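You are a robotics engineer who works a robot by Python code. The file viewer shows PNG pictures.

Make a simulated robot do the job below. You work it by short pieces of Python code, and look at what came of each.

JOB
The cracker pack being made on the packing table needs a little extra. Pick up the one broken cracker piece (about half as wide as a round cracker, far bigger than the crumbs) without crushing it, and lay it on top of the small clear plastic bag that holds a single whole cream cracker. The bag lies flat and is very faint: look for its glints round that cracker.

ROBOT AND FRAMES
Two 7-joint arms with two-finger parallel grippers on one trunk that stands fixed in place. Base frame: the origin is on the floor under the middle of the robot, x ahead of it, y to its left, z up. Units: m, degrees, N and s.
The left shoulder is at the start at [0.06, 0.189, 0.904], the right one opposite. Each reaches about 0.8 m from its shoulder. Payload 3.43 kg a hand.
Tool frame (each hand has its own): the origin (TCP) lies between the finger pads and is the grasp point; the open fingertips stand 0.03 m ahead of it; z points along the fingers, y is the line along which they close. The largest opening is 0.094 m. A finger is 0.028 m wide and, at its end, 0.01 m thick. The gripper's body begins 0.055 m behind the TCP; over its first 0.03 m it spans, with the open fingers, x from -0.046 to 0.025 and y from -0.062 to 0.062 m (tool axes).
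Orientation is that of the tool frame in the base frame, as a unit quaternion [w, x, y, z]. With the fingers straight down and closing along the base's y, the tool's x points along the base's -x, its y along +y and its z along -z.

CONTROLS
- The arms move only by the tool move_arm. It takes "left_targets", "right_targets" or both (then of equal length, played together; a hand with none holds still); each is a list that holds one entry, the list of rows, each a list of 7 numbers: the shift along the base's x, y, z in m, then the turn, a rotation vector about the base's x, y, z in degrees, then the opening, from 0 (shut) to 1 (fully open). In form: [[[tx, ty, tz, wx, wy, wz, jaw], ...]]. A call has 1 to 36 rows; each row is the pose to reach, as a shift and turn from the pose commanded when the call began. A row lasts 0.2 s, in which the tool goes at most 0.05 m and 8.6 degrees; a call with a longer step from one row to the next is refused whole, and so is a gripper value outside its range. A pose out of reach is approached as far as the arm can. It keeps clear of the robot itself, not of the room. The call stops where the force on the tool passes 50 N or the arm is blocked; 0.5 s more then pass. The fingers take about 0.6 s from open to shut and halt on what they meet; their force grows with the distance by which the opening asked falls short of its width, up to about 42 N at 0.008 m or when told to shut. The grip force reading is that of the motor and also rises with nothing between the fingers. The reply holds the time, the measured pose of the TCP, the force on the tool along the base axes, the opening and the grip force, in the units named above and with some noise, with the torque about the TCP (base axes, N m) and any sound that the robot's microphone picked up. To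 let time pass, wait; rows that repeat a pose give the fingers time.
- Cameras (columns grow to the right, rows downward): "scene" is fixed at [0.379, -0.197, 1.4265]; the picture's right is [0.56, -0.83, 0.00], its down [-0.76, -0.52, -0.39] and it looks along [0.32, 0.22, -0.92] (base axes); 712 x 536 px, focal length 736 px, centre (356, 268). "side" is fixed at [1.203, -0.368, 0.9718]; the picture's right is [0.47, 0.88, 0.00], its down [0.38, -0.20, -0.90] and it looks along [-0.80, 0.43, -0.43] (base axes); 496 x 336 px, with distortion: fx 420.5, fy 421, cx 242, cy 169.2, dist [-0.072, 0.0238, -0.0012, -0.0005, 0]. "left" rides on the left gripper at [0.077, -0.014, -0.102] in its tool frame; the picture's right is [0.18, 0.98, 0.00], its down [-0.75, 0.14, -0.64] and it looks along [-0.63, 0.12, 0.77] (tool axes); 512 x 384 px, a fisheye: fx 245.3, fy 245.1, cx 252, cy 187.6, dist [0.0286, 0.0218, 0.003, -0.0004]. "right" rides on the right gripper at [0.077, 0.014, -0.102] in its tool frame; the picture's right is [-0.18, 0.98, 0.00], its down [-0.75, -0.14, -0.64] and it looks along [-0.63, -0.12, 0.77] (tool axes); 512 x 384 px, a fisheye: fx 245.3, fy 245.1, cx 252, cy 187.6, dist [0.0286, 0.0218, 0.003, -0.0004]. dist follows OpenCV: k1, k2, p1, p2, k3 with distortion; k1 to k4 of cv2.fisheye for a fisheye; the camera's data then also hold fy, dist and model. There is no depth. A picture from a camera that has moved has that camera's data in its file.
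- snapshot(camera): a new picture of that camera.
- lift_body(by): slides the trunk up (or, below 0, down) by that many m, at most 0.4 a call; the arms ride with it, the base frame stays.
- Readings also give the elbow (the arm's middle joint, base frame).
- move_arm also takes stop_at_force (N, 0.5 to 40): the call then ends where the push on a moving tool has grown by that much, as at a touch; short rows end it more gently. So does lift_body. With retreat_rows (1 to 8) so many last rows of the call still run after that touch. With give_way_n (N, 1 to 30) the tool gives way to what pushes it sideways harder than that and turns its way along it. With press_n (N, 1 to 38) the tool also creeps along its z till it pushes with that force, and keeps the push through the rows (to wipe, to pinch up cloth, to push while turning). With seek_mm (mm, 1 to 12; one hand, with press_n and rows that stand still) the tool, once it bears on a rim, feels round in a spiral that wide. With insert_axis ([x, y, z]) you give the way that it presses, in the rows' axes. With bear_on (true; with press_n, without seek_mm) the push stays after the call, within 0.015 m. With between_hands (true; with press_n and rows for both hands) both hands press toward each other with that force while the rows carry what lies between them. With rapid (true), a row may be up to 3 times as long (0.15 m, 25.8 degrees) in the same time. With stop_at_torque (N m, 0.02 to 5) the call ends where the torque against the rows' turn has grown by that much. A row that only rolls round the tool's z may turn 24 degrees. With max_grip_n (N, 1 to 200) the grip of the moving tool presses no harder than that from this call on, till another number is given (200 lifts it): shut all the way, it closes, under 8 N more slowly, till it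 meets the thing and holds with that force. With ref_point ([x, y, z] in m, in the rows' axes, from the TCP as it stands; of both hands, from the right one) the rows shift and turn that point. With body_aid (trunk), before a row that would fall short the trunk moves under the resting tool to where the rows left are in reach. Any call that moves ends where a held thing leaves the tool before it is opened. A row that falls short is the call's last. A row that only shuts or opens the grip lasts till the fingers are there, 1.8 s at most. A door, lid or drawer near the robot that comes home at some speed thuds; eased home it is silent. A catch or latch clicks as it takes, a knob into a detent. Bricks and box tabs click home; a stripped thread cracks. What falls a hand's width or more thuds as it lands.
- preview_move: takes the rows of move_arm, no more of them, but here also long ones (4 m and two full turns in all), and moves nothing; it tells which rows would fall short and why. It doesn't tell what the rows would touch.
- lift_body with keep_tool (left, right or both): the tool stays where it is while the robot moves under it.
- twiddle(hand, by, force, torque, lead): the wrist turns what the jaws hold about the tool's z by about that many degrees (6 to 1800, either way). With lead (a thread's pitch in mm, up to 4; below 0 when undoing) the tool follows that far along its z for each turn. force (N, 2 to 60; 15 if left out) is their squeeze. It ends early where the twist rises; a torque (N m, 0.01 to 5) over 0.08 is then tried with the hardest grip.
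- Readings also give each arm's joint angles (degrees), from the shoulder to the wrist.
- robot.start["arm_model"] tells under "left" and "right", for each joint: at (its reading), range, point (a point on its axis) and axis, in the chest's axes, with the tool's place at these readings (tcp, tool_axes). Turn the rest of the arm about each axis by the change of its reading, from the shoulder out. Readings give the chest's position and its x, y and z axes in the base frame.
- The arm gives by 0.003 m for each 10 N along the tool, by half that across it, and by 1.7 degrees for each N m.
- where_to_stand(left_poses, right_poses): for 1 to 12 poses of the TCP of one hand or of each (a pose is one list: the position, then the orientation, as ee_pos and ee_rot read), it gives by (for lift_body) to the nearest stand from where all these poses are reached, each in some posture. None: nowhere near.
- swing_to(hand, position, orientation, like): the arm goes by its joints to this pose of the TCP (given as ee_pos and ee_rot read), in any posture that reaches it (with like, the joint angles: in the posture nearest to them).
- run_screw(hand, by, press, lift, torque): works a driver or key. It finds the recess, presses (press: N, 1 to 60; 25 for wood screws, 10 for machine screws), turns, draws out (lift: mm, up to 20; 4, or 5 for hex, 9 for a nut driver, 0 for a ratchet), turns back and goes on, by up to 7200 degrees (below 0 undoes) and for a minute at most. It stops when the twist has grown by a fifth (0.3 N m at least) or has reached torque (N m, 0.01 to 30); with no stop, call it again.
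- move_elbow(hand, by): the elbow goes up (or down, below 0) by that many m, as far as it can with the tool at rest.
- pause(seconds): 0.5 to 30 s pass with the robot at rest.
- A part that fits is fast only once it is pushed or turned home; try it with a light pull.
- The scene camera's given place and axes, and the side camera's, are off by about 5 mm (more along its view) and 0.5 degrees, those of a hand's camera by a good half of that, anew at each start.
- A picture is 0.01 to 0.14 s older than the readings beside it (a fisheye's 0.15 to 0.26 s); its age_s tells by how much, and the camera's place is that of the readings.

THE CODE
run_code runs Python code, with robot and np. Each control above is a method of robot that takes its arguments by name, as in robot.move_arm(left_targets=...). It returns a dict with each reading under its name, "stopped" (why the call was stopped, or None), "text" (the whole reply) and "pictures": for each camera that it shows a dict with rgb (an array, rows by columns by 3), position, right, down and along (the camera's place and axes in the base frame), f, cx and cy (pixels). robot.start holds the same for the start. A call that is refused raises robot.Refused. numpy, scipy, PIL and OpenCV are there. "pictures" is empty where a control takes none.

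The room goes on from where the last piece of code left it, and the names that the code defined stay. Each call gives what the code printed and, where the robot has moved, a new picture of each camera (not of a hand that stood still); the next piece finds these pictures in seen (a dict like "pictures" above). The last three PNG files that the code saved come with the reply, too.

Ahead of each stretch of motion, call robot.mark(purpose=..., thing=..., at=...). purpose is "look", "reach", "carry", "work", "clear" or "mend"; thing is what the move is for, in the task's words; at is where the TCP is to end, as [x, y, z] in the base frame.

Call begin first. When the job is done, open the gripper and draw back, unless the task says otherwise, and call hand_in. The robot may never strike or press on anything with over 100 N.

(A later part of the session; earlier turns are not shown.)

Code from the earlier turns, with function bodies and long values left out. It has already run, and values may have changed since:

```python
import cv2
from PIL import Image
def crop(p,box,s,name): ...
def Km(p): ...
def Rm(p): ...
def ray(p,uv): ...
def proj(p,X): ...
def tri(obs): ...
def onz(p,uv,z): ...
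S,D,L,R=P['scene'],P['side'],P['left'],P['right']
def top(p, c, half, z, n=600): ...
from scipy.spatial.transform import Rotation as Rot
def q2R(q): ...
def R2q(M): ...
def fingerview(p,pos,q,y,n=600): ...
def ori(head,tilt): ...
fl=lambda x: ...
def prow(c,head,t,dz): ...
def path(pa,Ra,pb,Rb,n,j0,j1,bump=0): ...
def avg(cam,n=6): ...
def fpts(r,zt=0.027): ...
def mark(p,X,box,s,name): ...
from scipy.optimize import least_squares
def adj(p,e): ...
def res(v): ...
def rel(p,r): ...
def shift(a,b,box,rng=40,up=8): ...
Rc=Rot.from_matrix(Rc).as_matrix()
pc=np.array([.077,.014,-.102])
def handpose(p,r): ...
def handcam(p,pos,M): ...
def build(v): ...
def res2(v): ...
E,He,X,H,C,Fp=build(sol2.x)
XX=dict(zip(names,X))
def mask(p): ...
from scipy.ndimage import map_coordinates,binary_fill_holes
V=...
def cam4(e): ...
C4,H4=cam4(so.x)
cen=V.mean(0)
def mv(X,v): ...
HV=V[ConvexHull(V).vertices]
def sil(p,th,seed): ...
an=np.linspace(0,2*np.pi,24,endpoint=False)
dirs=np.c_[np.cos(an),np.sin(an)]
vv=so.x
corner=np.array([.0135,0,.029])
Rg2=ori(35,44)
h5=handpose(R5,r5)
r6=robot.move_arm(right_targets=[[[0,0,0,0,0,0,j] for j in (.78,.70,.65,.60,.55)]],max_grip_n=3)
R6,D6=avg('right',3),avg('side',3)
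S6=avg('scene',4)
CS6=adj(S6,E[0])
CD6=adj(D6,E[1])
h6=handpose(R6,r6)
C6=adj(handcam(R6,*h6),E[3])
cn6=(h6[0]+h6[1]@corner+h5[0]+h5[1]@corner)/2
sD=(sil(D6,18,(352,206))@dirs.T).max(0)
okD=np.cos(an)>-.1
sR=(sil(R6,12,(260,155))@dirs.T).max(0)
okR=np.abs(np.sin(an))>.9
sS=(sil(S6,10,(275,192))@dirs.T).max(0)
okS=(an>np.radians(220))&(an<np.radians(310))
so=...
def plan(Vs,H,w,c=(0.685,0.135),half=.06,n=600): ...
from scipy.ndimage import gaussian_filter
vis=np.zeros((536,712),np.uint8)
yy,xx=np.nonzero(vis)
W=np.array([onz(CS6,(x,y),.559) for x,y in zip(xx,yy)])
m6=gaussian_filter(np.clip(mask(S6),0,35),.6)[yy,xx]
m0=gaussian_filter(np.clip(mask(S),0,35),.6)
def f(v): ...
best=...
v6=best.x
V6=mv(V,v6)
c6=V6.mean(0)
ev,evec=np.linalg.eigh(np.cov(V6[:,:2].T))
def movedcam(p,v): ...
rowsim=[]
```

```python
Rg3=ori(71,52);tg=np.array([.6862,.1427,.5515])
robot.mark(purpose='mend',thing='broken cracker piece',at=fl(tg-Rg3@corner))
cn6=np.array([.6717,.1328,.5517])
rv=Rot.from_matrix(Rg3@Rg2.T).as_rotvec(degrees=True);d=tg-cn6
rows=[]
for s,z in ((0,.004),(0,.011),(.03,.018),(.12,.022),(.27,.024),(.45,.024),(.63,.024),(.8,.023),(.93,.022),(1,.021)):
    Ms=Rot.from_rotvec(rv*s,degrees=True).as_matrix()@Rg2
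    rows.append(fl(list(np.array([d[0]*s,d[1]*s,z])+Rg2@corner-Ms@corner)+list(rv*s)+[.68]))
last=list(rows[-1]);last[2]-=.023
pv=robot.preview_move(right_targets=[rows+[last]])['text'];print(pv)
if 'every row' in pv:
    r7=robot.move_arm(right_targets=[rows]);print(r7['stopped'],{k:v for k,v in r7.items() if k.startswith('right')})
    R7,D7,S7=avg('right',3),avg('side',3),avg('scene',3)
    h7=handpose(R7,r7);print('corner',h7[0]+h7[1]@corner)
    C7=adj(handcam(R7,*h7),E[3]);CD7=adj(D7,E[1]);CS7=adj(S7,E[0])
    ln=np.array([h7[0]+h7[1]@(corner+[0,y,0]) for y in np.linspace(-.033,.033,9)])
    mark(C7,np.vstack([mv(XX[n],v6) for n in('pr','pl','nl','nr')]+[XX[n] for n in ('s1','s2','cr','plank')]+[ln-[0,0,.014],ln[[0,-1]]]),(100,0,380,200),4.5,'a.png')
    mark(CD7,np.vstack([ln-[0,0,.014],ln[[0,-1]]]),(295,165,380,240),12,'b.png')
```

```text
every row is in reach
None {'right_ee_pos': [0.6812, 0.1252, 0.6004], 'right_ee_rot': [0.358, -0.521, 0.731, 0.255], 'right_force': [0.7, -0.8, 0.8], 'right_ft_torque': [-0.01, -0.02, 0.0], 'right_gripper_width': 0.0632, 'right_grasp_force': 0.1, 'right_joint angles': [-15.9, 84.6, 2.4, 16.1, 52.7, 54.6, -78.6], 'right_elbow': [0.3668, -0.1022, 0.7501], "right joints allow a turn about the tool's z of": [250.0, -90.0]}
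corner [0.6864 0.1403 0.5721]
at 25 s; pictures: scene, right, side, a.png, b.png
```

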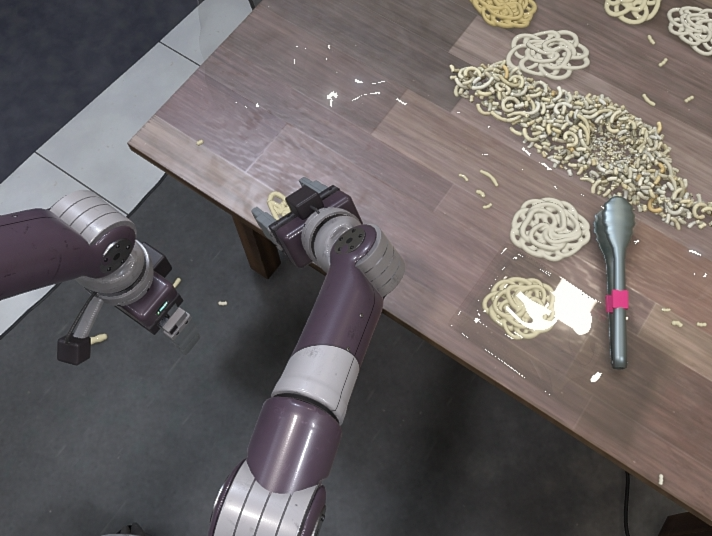

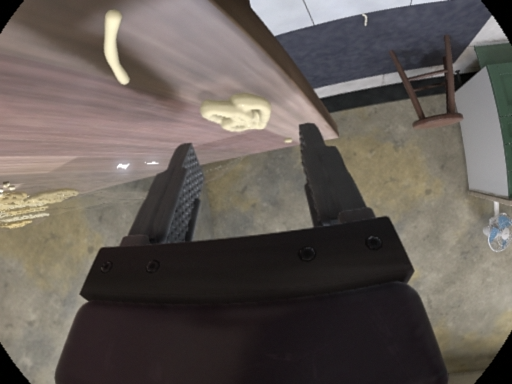

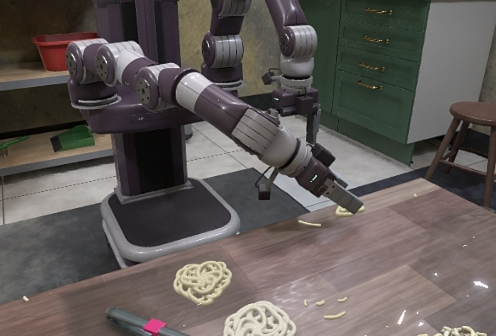

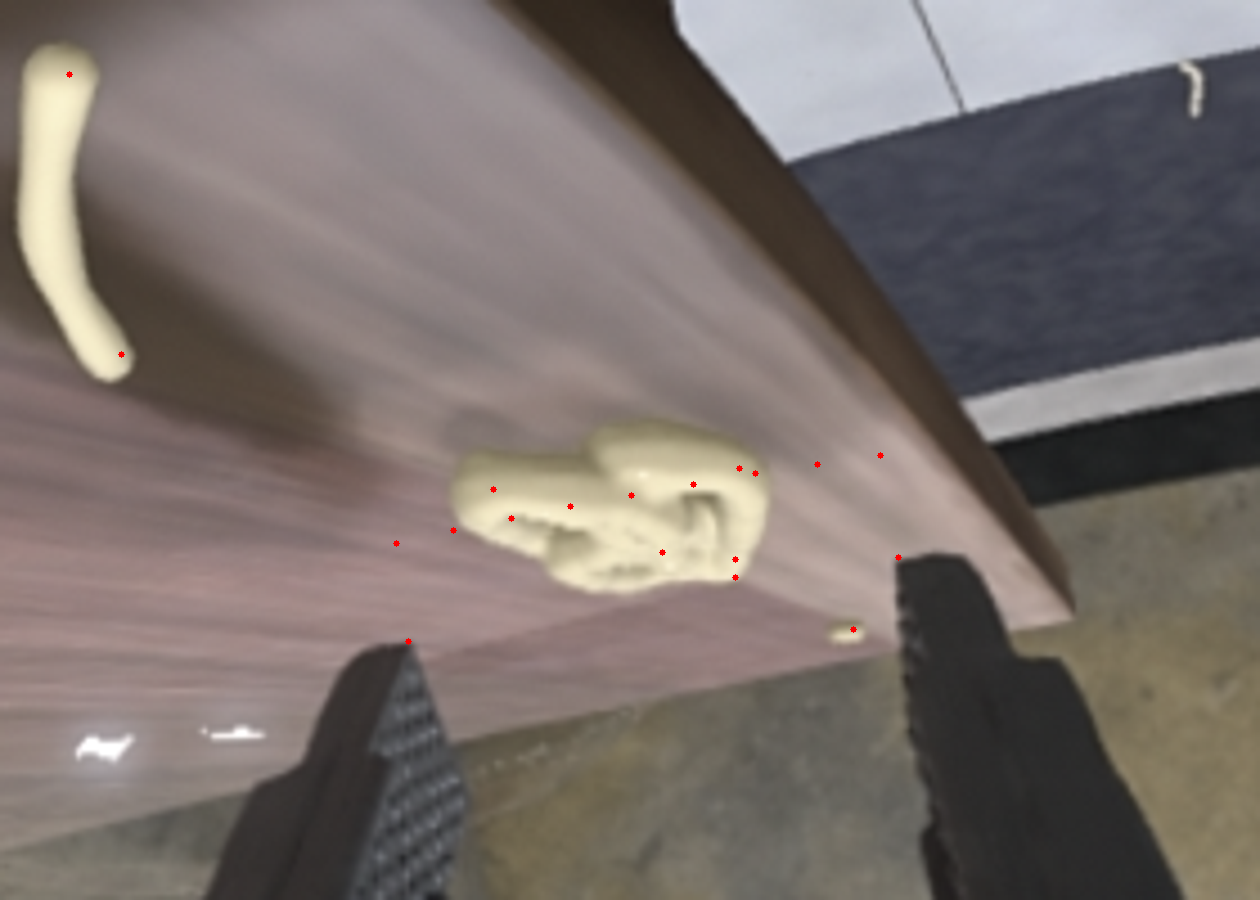

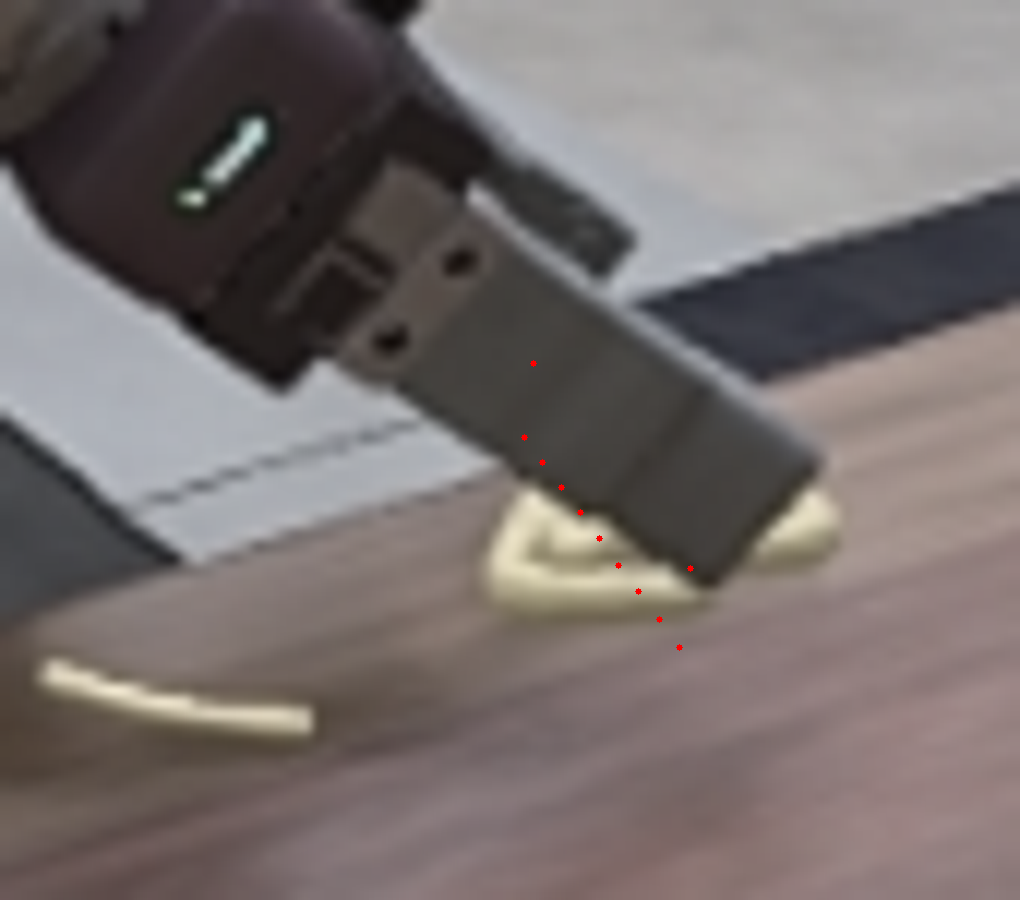

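```python
d=np.array([.0008,.0024,-.0206])
robot.mark(purpose='reach',thing='broken cracker piece',at=fl(h7[0]+d))
rows=[fl([d[0]*a,d[1]*a,d[2]*b,0,0,-1.0*a,.68]) for a,b in((.3,.2),(.6,.42),(.85,.63),(1,.8),(1,.92),(1,1))]
pv=robot.preview_move(right_targets=[rows])['text'];print(pv)
if 'every row' in pv:
    r8=robot.move_arm(right_targets=[rows],stop_at_force=2.5);print(r8['stopped'],{k:v for k,v in r8.items() if k.startswith('right')})
    R8,D8=avg('right',3),avg('side',3)
    h8=handpose(R8,r8);print('corner',h8[0]+h8[1]@corner,h8[1])
    C8=adj(handcam(R8,*h8),E[3]);CD8=adj(D8,E[1])
    ln=np.array([h8[0]+h8[1]@(corner+[0,y,0]) for y in np.linspace(-.033,.033,9)])
    mark(C8,np.vstack([mv(XX[n],v6) for n in('pr','pl','nl','nr')]+[XX[n] for n in ('s1','s2','cr','plank')]+[ln[[0,-1]]]),(80,20,360,220),4.5,'a.png')
    mark(CD8,np.vstack([ln+[0,0,.007]]),(295,165,380,240),12,'b.png')
```

```text
every row is in reach
None {'right_ee_pos': [0.6813, 0.1309, 0.5804], 'right_ee_rot': [0.36, -0.516, 0.735, 0.253], 'right_force': [0.8, 0.4, -0.8], 'right_ft_torque': [0.0, 0.0, 0.0], 'right_gripper_width': 0.0632, 'right_grasp_force': 0.2, 'right_joint angles': [-16.5, 89.3, -3.7, 19.6, 53.7, 52.2, -79.6], 'right_elbow': [0.3679, -0.1003, 0.7435], "right joints allow a turn about the tool's z of": [250.0, -90.0]}
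corner [0.6868 0.1456 0.5526] [[-0.2081 -0.9407  0.268 ]
 [-0.5758  0.3393  0.7439]
 [-0.7907  0.0005 -0.6123]]
at 26 s; pictures: scene, right, side, a.png, b.png
```

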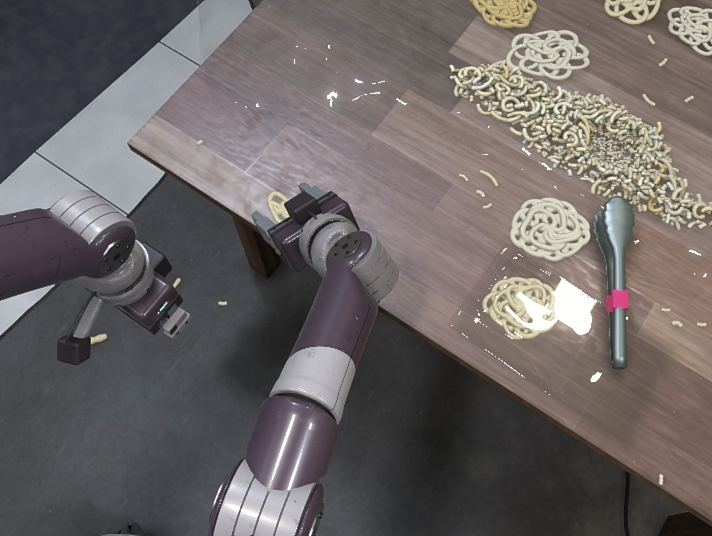

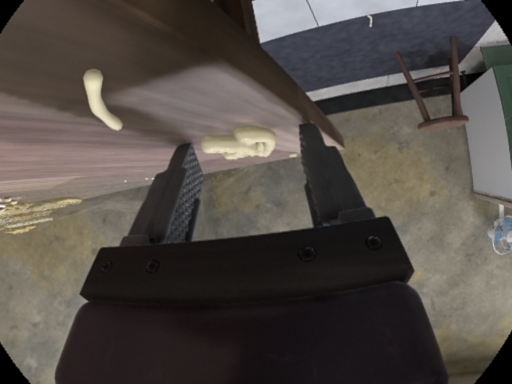

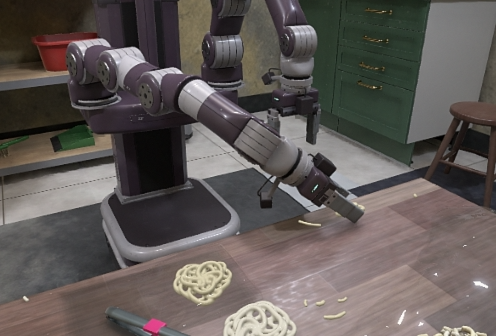

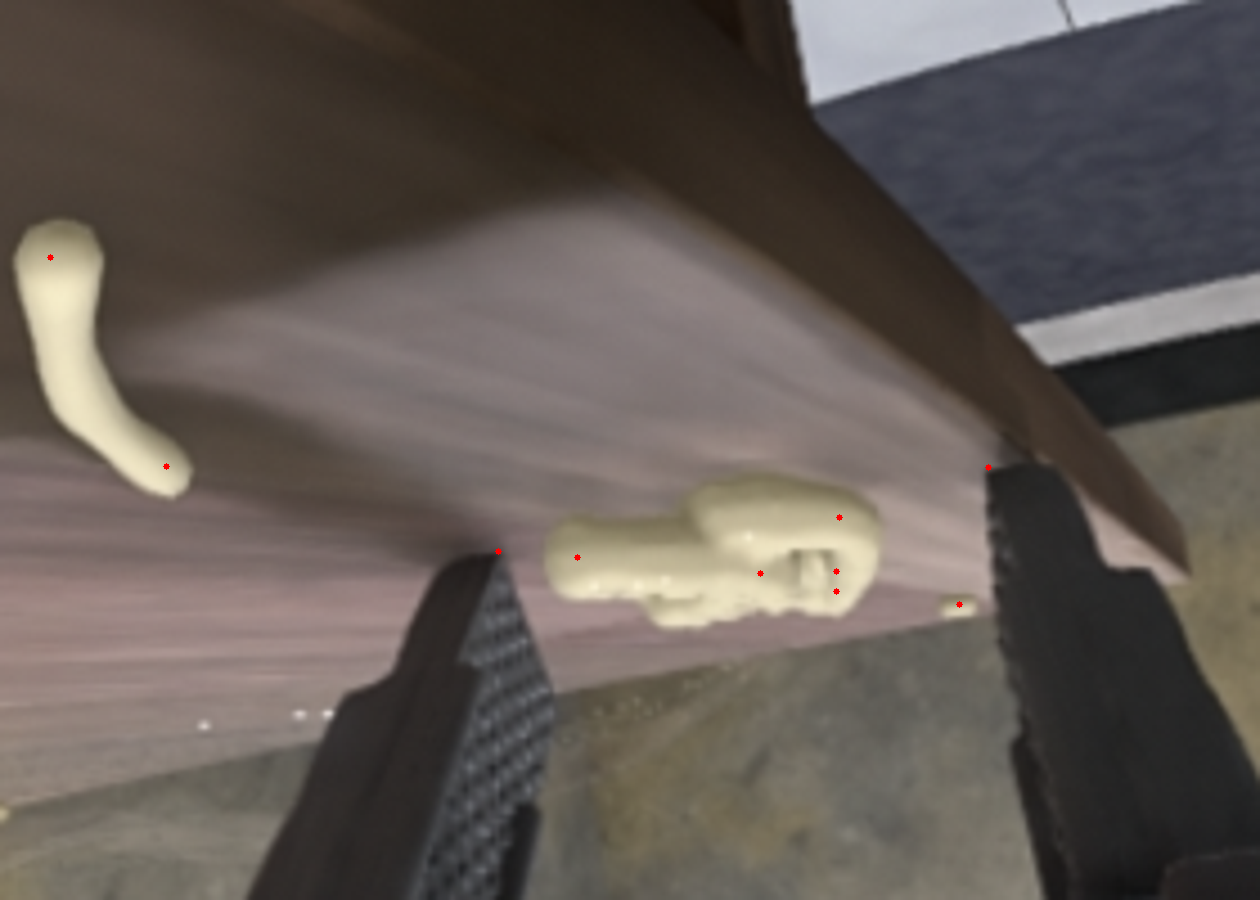

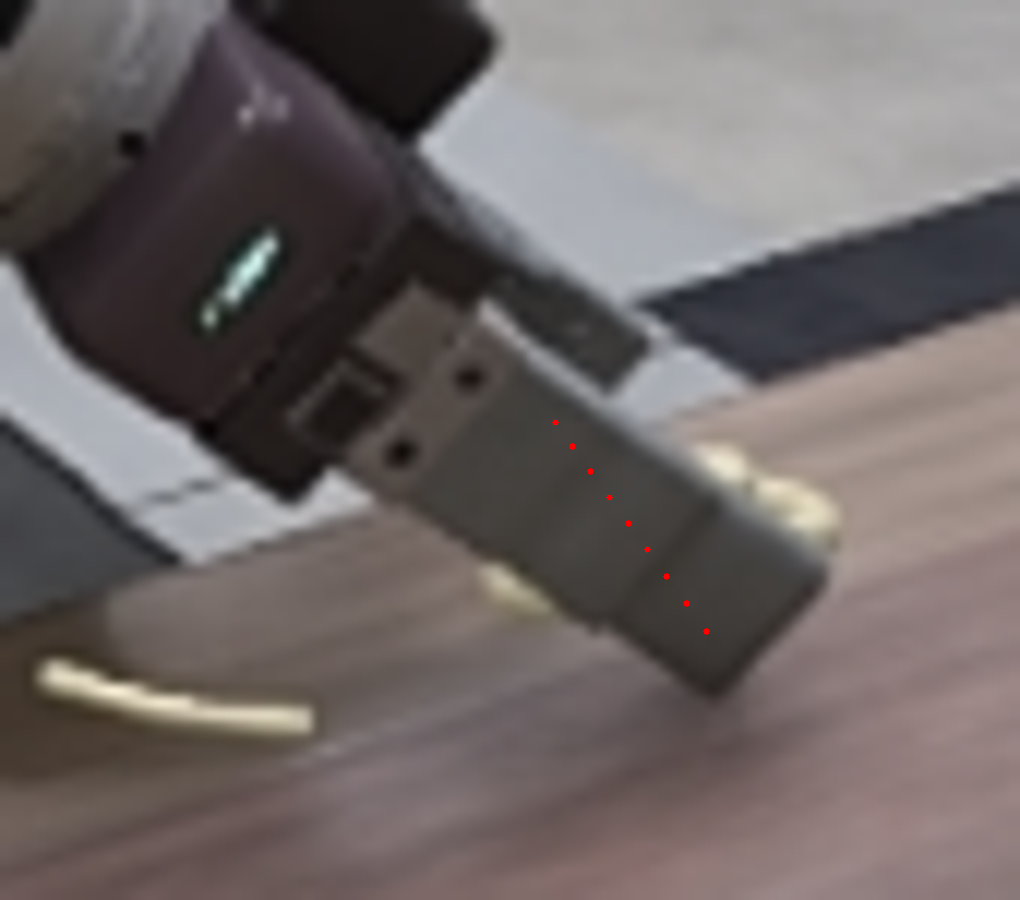

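```python
robot.mark(purpose='reach',thing='broken cracker piece',at=fl(h8[0]))
r9=robot.move_arm(right_targets=[[[0,0,0,0,0,0,0]]],max_grip_n=3)
print(r9['stopped'],r9['text'][r9['text'].find('right_ee_pos'):],r9['time_s'])
R9,D9=avg('right',3),avg('side',3)
crop(R9,(160,90,340,210),6,'a.png');crop(D9,(295,165,380,240),12,'b.png')
```

```text
None right_ee_pos: [0.6817, 0.1308, 0.5802]
right_ee_rot: [0.359, -0.515, 0.736, 0.253]
right_force: [0.1, -0.1, -0.7]
right_mean force: [0.01, 0.04, 0.06]
right_ft_torque: [0.01, -0.04, -0.01]
right_gripper_width: 0.0394
right_grasp_force: 4.3
right_joint angles: [-16.5, 90.7, -7.4, 21.9, 53.5, 52.3, -79.4]
right_elbow: [0.3679, -0.1003, 0.7435]
right joints allow a turn about the tool's z of: [250.0, -90.0]
trunk travel left (down, up): [-0.336, 0.654]
chest position: [0.0008, 0.0007, 0.7619]
chest axes: [[1.0, 0.0, -0.0012], [0.0, 1.0, -0.0003], [0.0012, 0.0003, 1.0]] 28.5
at 29 s; pictures: scene, right, side, a.png, b.png
```

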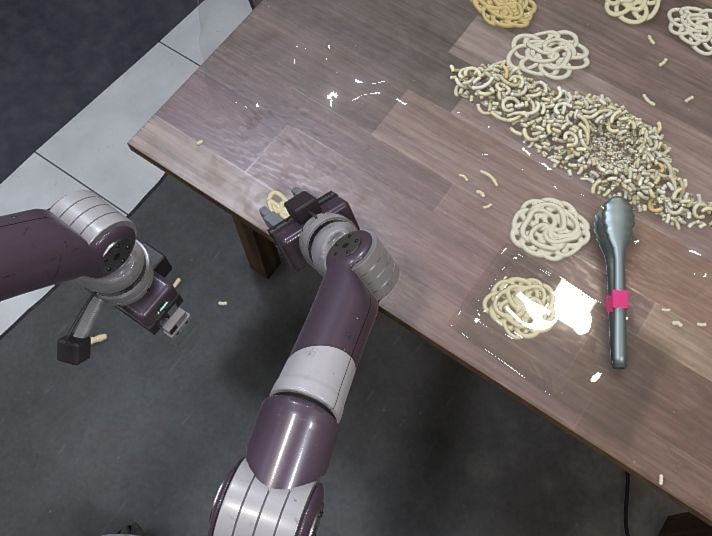

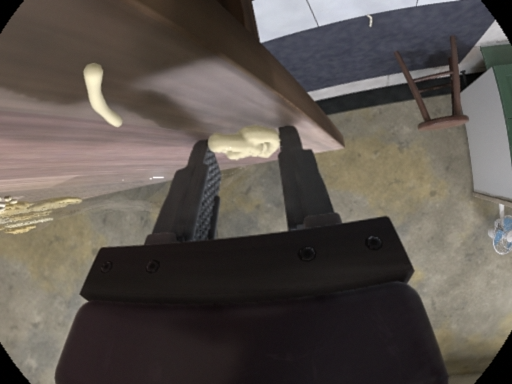

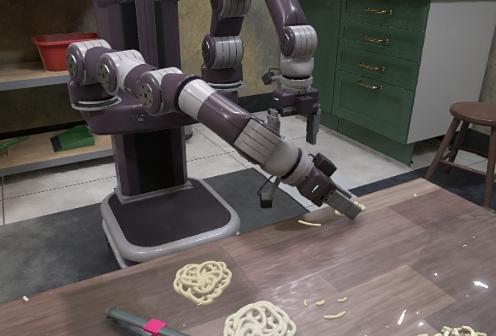

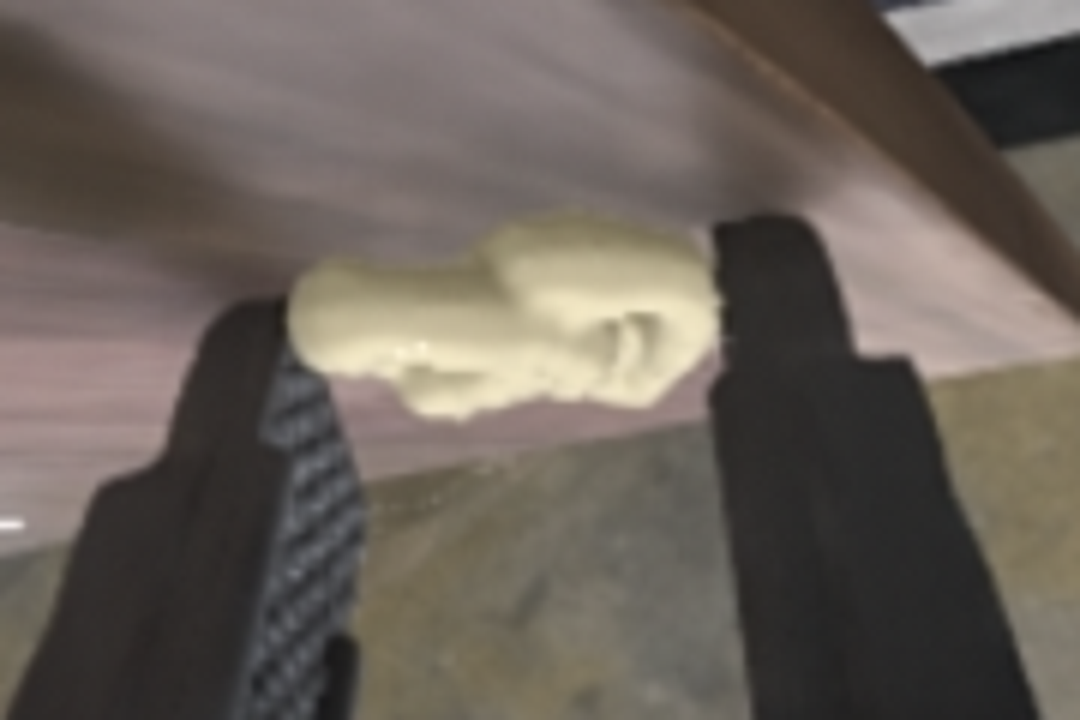

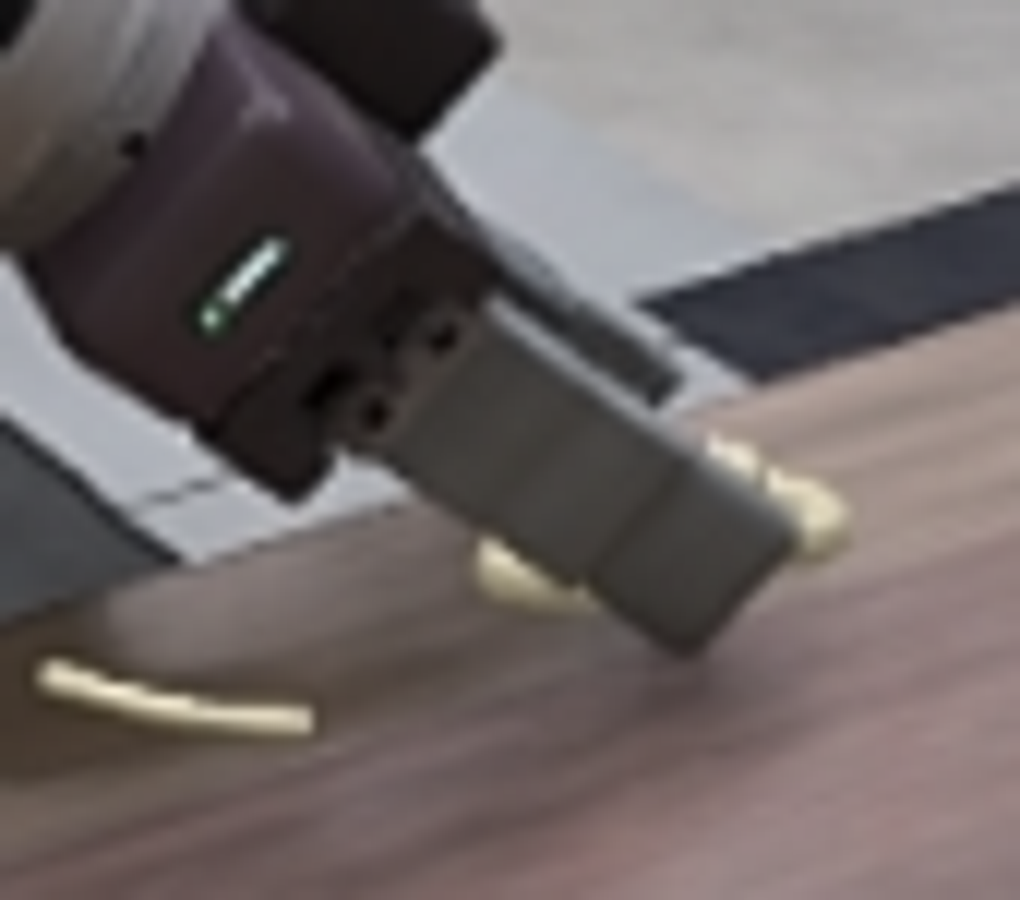

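```python
print('bag',[onz(C['S'],uv,.553) for uv in((449,323),(503,245),(603,303),(550,395))],'cracker',onz(C['S'],(519.5,307),.56),tri([(C['S'],(520,305)),(C['D'],(203,276))]))
Rh=ori(70,52);Rp=ori(28,52);c0=np.array([.687,.1445,.552]);c1=np.array([.7445,-.1835,.588])
robot.mark(purpose='carry',thing='broken cracker piece',at=fl(c1-[0,0,.017]-Rp@corner))
rows=[];n=20
for i in range(1,n+1):
    s=max(0,(i-2)/(n-2));s=s*s*(3-2*s)
    a=min(1,i/8);z=.044*a*a*(3-2*a)-.008*max(0,(i-15)/5)
    sx=1-(1-s)**1.7
    Ms=ori(70-42*s,52)
    rows.append(fl(list(np.array([(c1-c0)[0]*sx,(c1-c0)[1]*s,z])+Rh@corner-Ms@corner)+[0,0,-42*s,0]))
pv=robot.preview_move(right_targets=[rows])['text'];print(pv)
if 'every row' in pv:
    r10=robot.move_arm(right_targets=[rows],max_grip_n=3);print(r10['stopped'],r10['text'][r10['text'].find('right_ee_pos'):])
    R10,D10=avg('right',3),avg('side',3)
    h10=handpose(R10,r10);print('corner',h10[0]+h10[1]@corner)
    crop(R10,(130,40,370,210),5,'a.png');crop(D10,(150,225,260,320),10,'b.png')
```

```text
bag [array([ 0.6807, -0.1178,  0.553 ]), array([ 0.8127, -0.1186,  0.553 ]), array([ 0.8146, -0.2641,  0.553 ]), array([ 0.6724, -0.2668,  0.553 ])] cracker [ 0.7467 -0.18    0.56  ] (array([ 0.7466, -0.1793,  0.5665]), [np.float64(4.4686697212608345e-05), np.float64(4.468669721260458e-05)])
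every row is in reach
stopped in row 10 (right hand): the held thing left the tool; the commanded pose is now the measured one right_ee_pos: [0.7096, -0.0006, 0.6244]
right_ee_rot: [0.394, -0.404, 0.801, 0.199]
right_force: [0.2, -0.4, -0.2]
right_ft_torque: [-0.03, 0.01, 0.0]
right_gripper_width: 0.0229
right_grasp_force: 0.1
right_joint angles: [-5.9, 62.0, 11.5, 45.1, 64.4, 40.3, -91.6]
right_elbow: [0.3567, -0.1566, 0.8496]
right joints allow a turn about the tool's z of: [260.0, -100.0]
trunk travel left (down, up): [-0.333, 0.657]
chest position: [0.0007, 0.0006, 0.7619]
chest axes: [[1.0, 0.0, -0.0011], [0.0, 1.0, -0.0001], [0.0011, 0.0001, 1.0]]
stopped in row 10 (right hand): the held thing left the tool; the commanded pose is now the measured one
corner [0.7198 0.0118 0.5956]
at 32 s; pictures: scene, right, side, a.png, b.png
```

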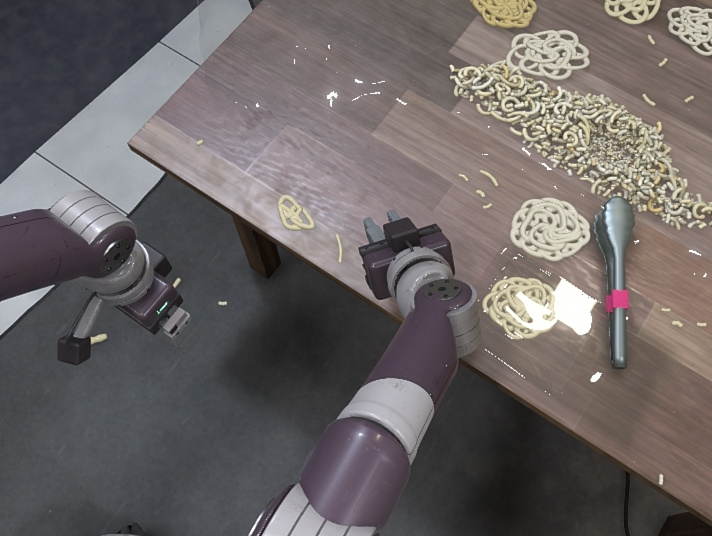

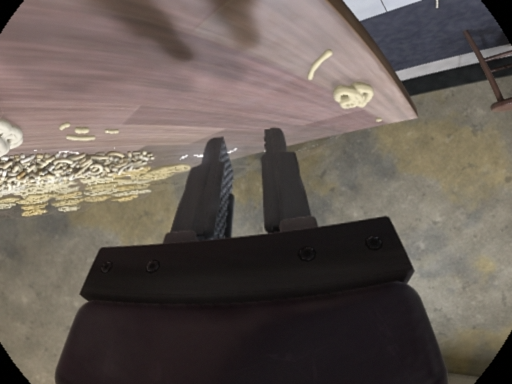

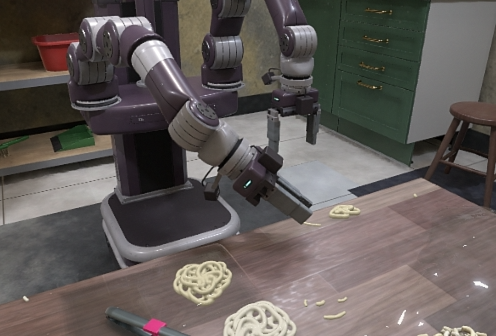

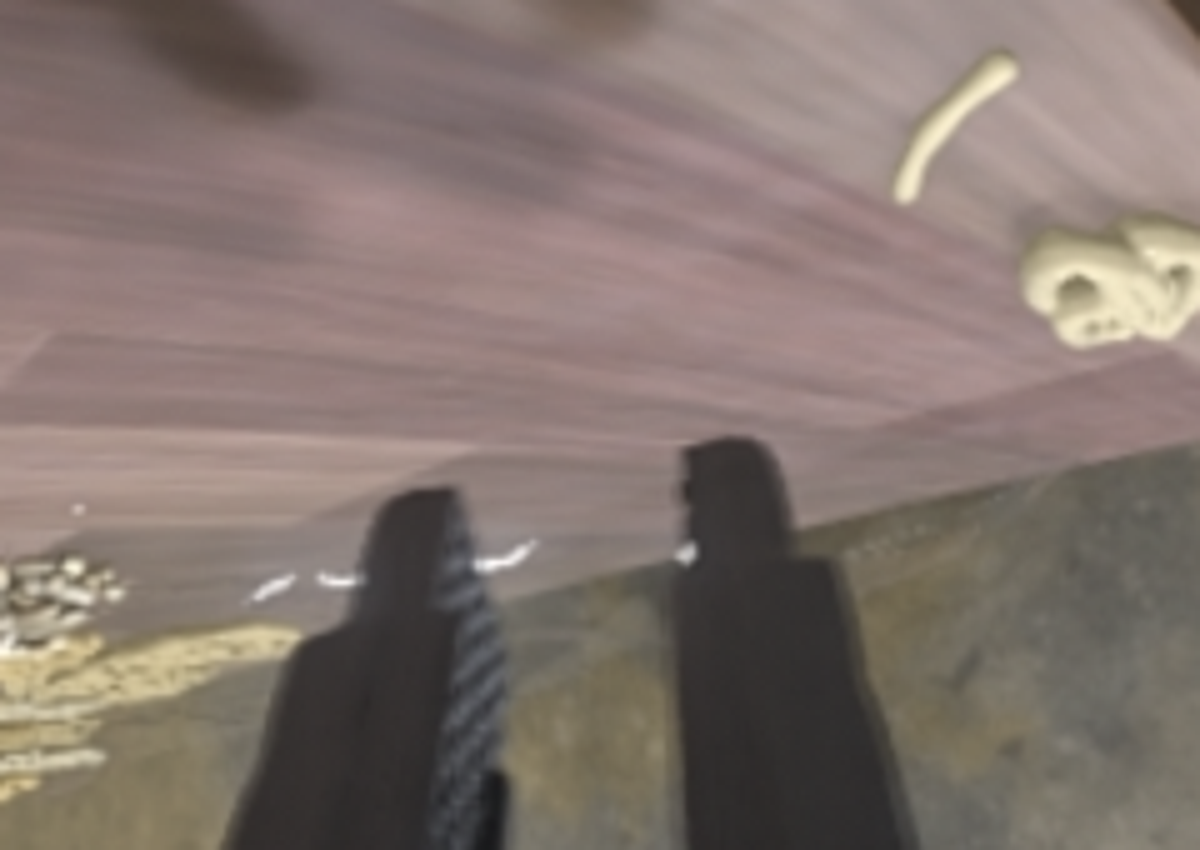

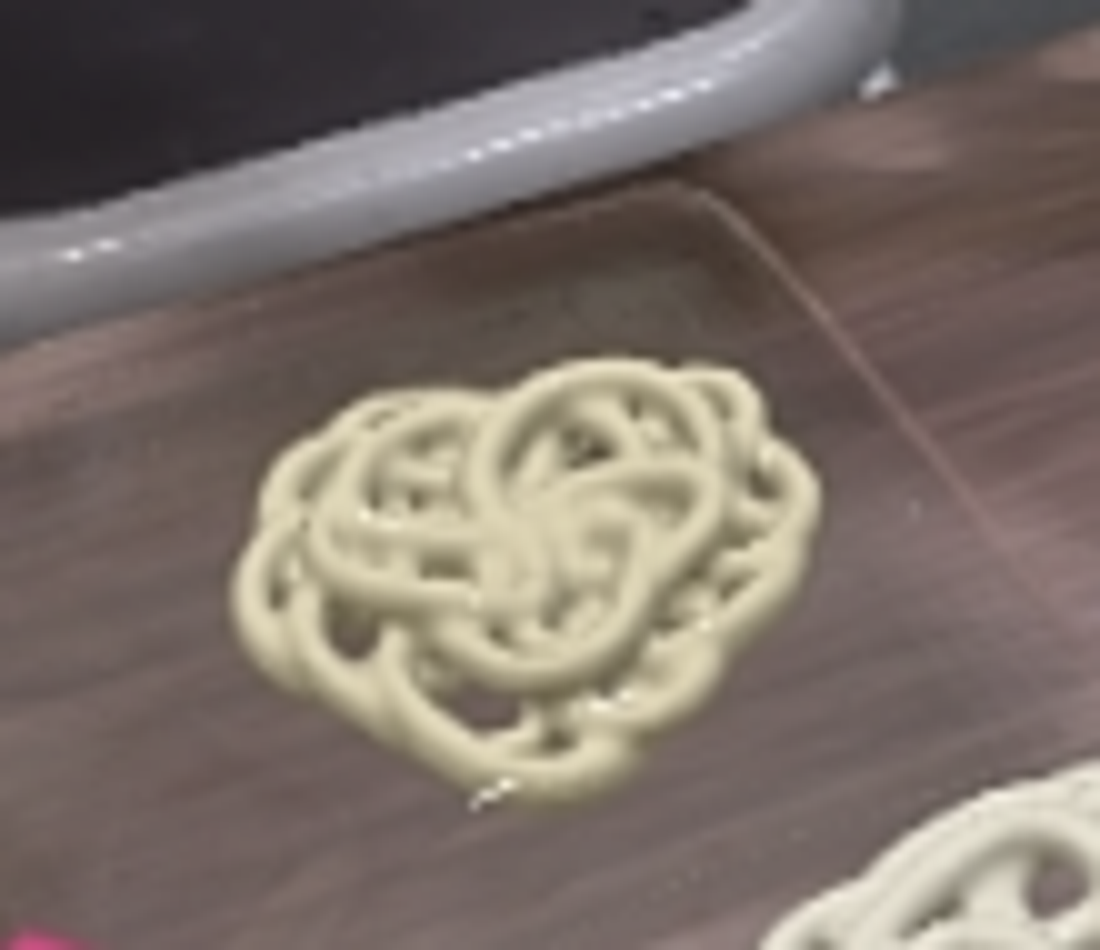

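```python
S10=avg('scene',4);CS10=adj(S10,E[0]);CD10=adj(D10,E[1]);C10=adj(handcam(R10,*h10),E[3])
def fitS(Sx,poly,inits):
    vis=np.zeros((536,712),np.uint8);cv2.fillPoly(vis,[np.array(poly)],1)
    yy,xx=np.nonzero(vis);W=np.array([onz(CS6,(x,y),.559) for x,y in zip(xx,yy)]);m=gaussian_filter(np.clip(mask(Sx),0,35),.6)[yy,xx]
    def f(v):
        Xo=(W-cen-[v[0],v[1],0])@Rot.from_rotvec([0,0,v[2]]).as_matrix()+cen;uv=proj(C['S'],Xo);return map_coordinates(m0,[uv[:,1],uv[:,0]],order=1)-m
    b=min((least_squares(f,i,x_scale=[.001,.001,.05],diff_step=1e-2) for i in inits),key=lambda s:s.cost);return b.x,np.sqrt(np.mean(b.fun**2))
v10,e=fitS(S10,[[270,188],[320,188],[320,236],[270,236]],[[x,y,a] for x in(.001,.004) for y in(-.006,-.01) for a in(-.4,-.55,-.7)])
V10=mv(V,v10);c10=V10.mean(0);print(v10,np.degrees(v10[2]),e,c10)
h9=handpose(R9,r9);C9=adj(handcam(R9,*h9),E[3])
def front(Cx,h,u,n=500):
    y=h[1][:,1];uu=np.cross(y,[0,0,1]);cn=h[0]+h[1]@corner
    Z,Y=np.meshgrid(np.linspace(.025,-.005,n*3//7),np.linspace(.035,-.035,n),indexing='ij')
    W=cn+uu*u+Y.reshape(-1,1)*y+Z.reshape(-1,1)*np.array([0,0,1]);uv=proj(Cx,W).astype(np.float32).reshape(*Z.shape,2)
    im=cv2.remap(np.asarray(Cx['rgb']).astype(np.uint8),uv[...,0],uv[...,1],cv2.INTER_CUBIC);ov=im.copy()
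    for k in range(-3,4):x=int((.035-k*.01)/.07*(n-1));cv2.line(ov,(x,0),(x,n),(0,0,255),1)
    for k in range(3):x=int((.025-k*.01)/.03*(Z.shape[0]-1));cv2.line(ov,(0,x),(n,x),(0,0,255),1)
    return cv2.addWeighted(im,.5,ov,.5,0)
Image.fromarray(np.vstack([np.hstack([front(C8,h8,u,700),front(C9,h9,u,700)]) for u in(0,-.01,-.022)])).save('a.png')
Image.fromarray(np.hstack([top(CS10,(0.69,0.135),0.05,.559),top(movedcam(C['S'],v10),(0.69,0.135),0.05,.559)])).save('b.png')
crop(D10,(295,185,375,235),14,'c.png');print(r10['time_s'])
```

```text
[-0.0006 -0.0085 -0.5701] -32.663754271066516 1.4370846 [0.6897 0.1328 0.5589]
31.4
at 32 s; pictures: a.png, b.png, c.png
```

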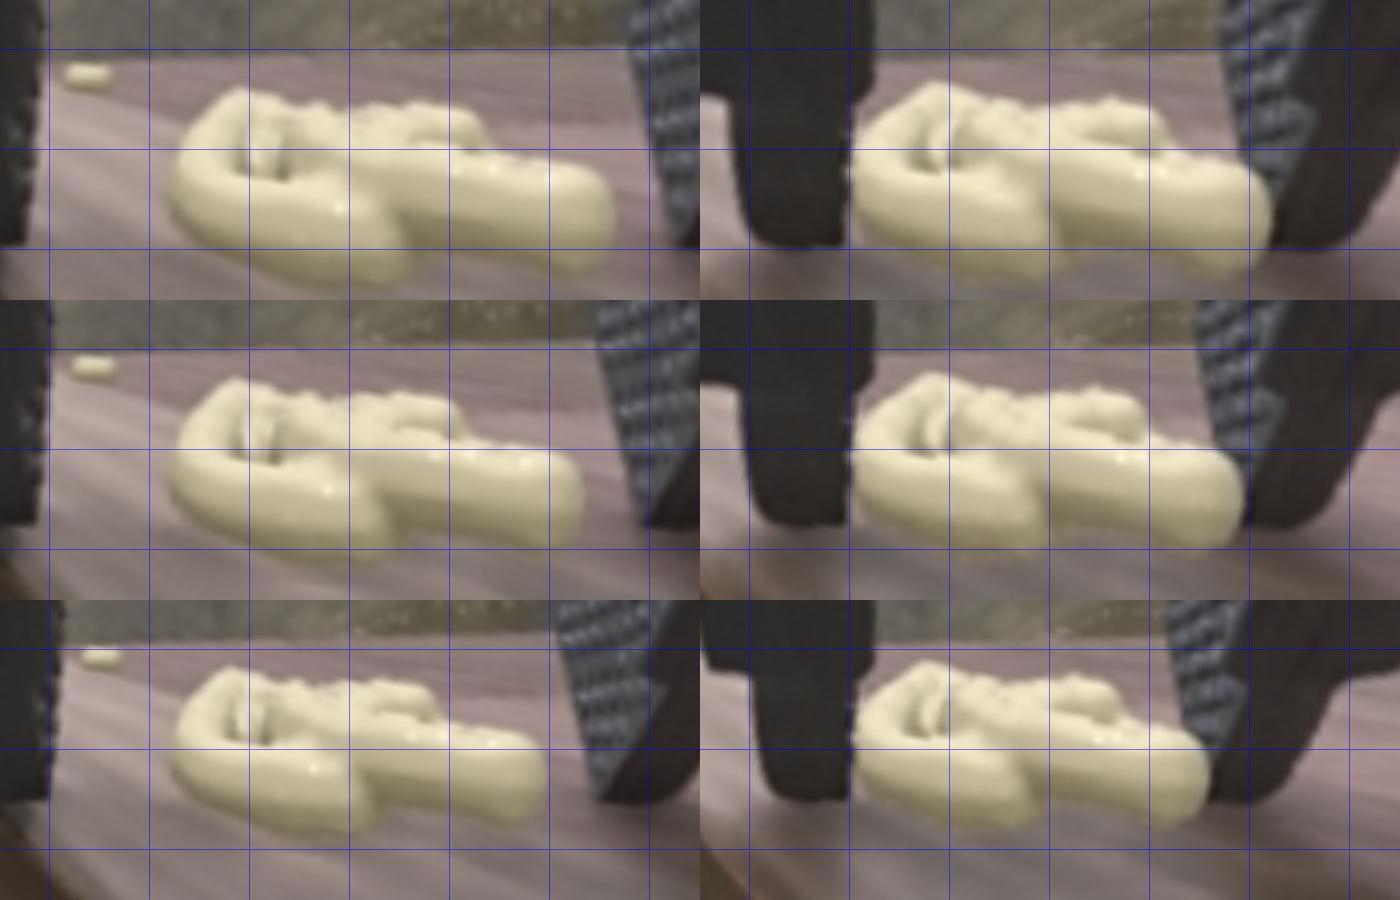

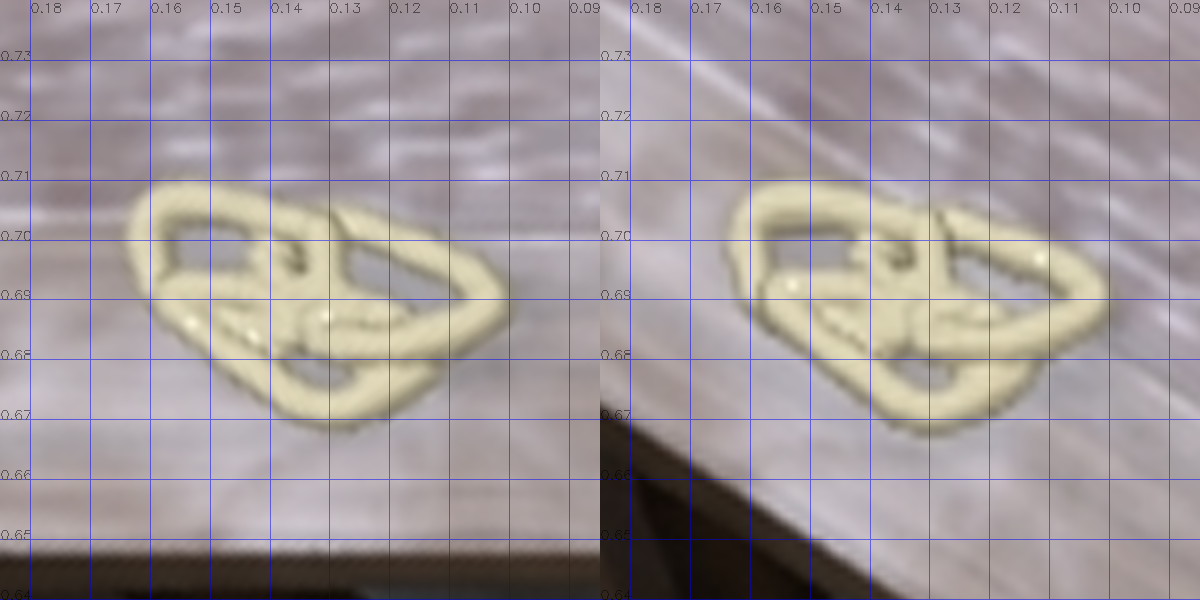

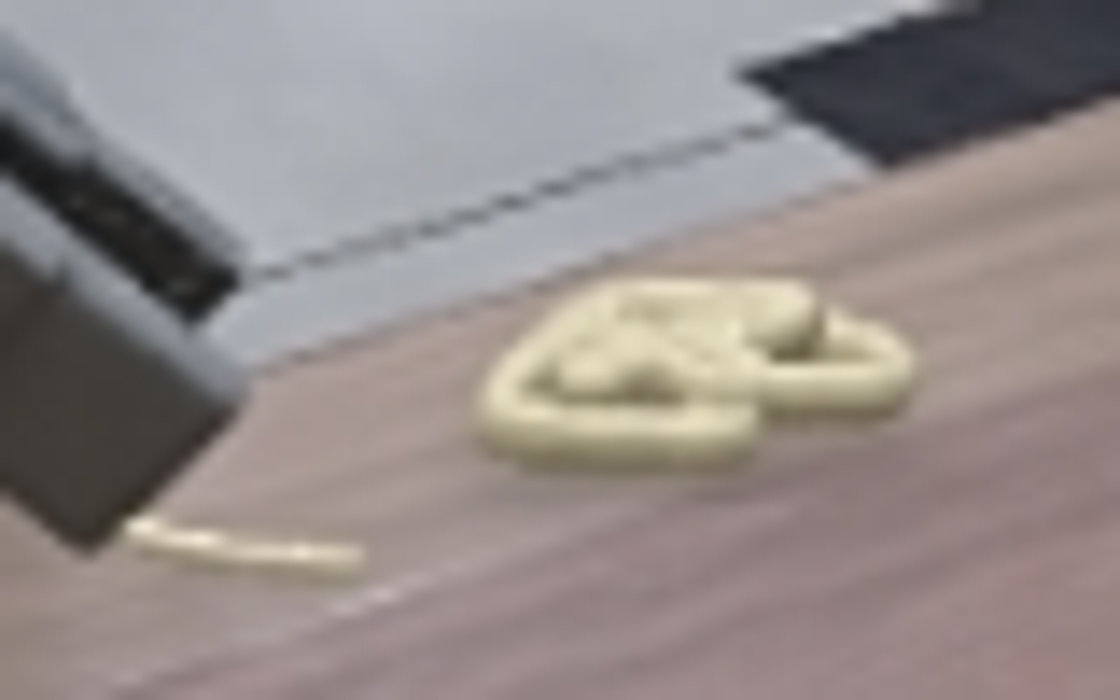

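```python
import itertools
def cambox(h,hw=.015,dep=.03):
    return np.array([h[0]+h[1]@(pc+Rc@np.array([a,b,c])) for a,b,c in itertools.product((-hw,hw),(-hw,hw),(0,-dep))])
def body(h): return np.array([h[0]+h[1]@np.array([.025,y,z]) for y in(-.062,-.05) for z in(-.055,-.085,-.115)])
mark(adj(D9,E[1]),np.vstack([cambox(h9),body(h9)]),(245,145,370,230),10,'a.png')
mark(CD6,np.vstack([cambox(h6),body(h6)]),(245,125,350,210),10,'b.png')
Image.fromarray(np.hstack([top(C['S'],(0.66,0.02),0.05,.551),top(C['S'],(0.66,-0.2),0.05,.551)])).save('c.png')
M10=h10[1]
for hd in (62,66,70):
    Rn=ori(hd,75);rv=list(Rot.from_matrix(Rn@M10.T).as_rotvec(degrees=True));dd=np.array([.689,.14,.549])-Rn@corner-h10[0]
    Rq=ori(22,75);rq=list(Rot.from_matrix(Rq@M10.T).as_rotvec(degrees=True));dq=np.array([.752,-.18,.565])-Rq@corner-h10[0]
    cb=cambox((dd+h10[0],Rn));cq=cambox((dq+h10[0],Rq))
    print(hd,cb.min(0),cb.max(0),cq.max(0),robot.preview_move(right_targets=[[fl(list(dd+[0,0,.025])+rv+[.7]),fl(list(dd)+rv+[.7]),fl(list(dq+[0,0,.02])+rq+[.7]),fl(list(dq)+rq+[.7])]])['text'][:230])
```

```text
62 [ 0.5798 -0.0161  0.4932] [0.6233 0.0345 0.5377] [ 0.6242 -0.2023  0.5537] every row is in reach
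66 [ 0.5899 -0.0216  0.4932] [0.6319 0.0284 0.5377] [ 0.6242 -0.2023  0.5537] every row is in reach
70 [ 0.6005 -0.0263  0.4932] [0.6407 0.0229 0.5377] [ 0.6242 -0.2023  0.5537] every row is in reach
at 32 s; pictures: scene, right, side, a.png, b.png, c.png
```

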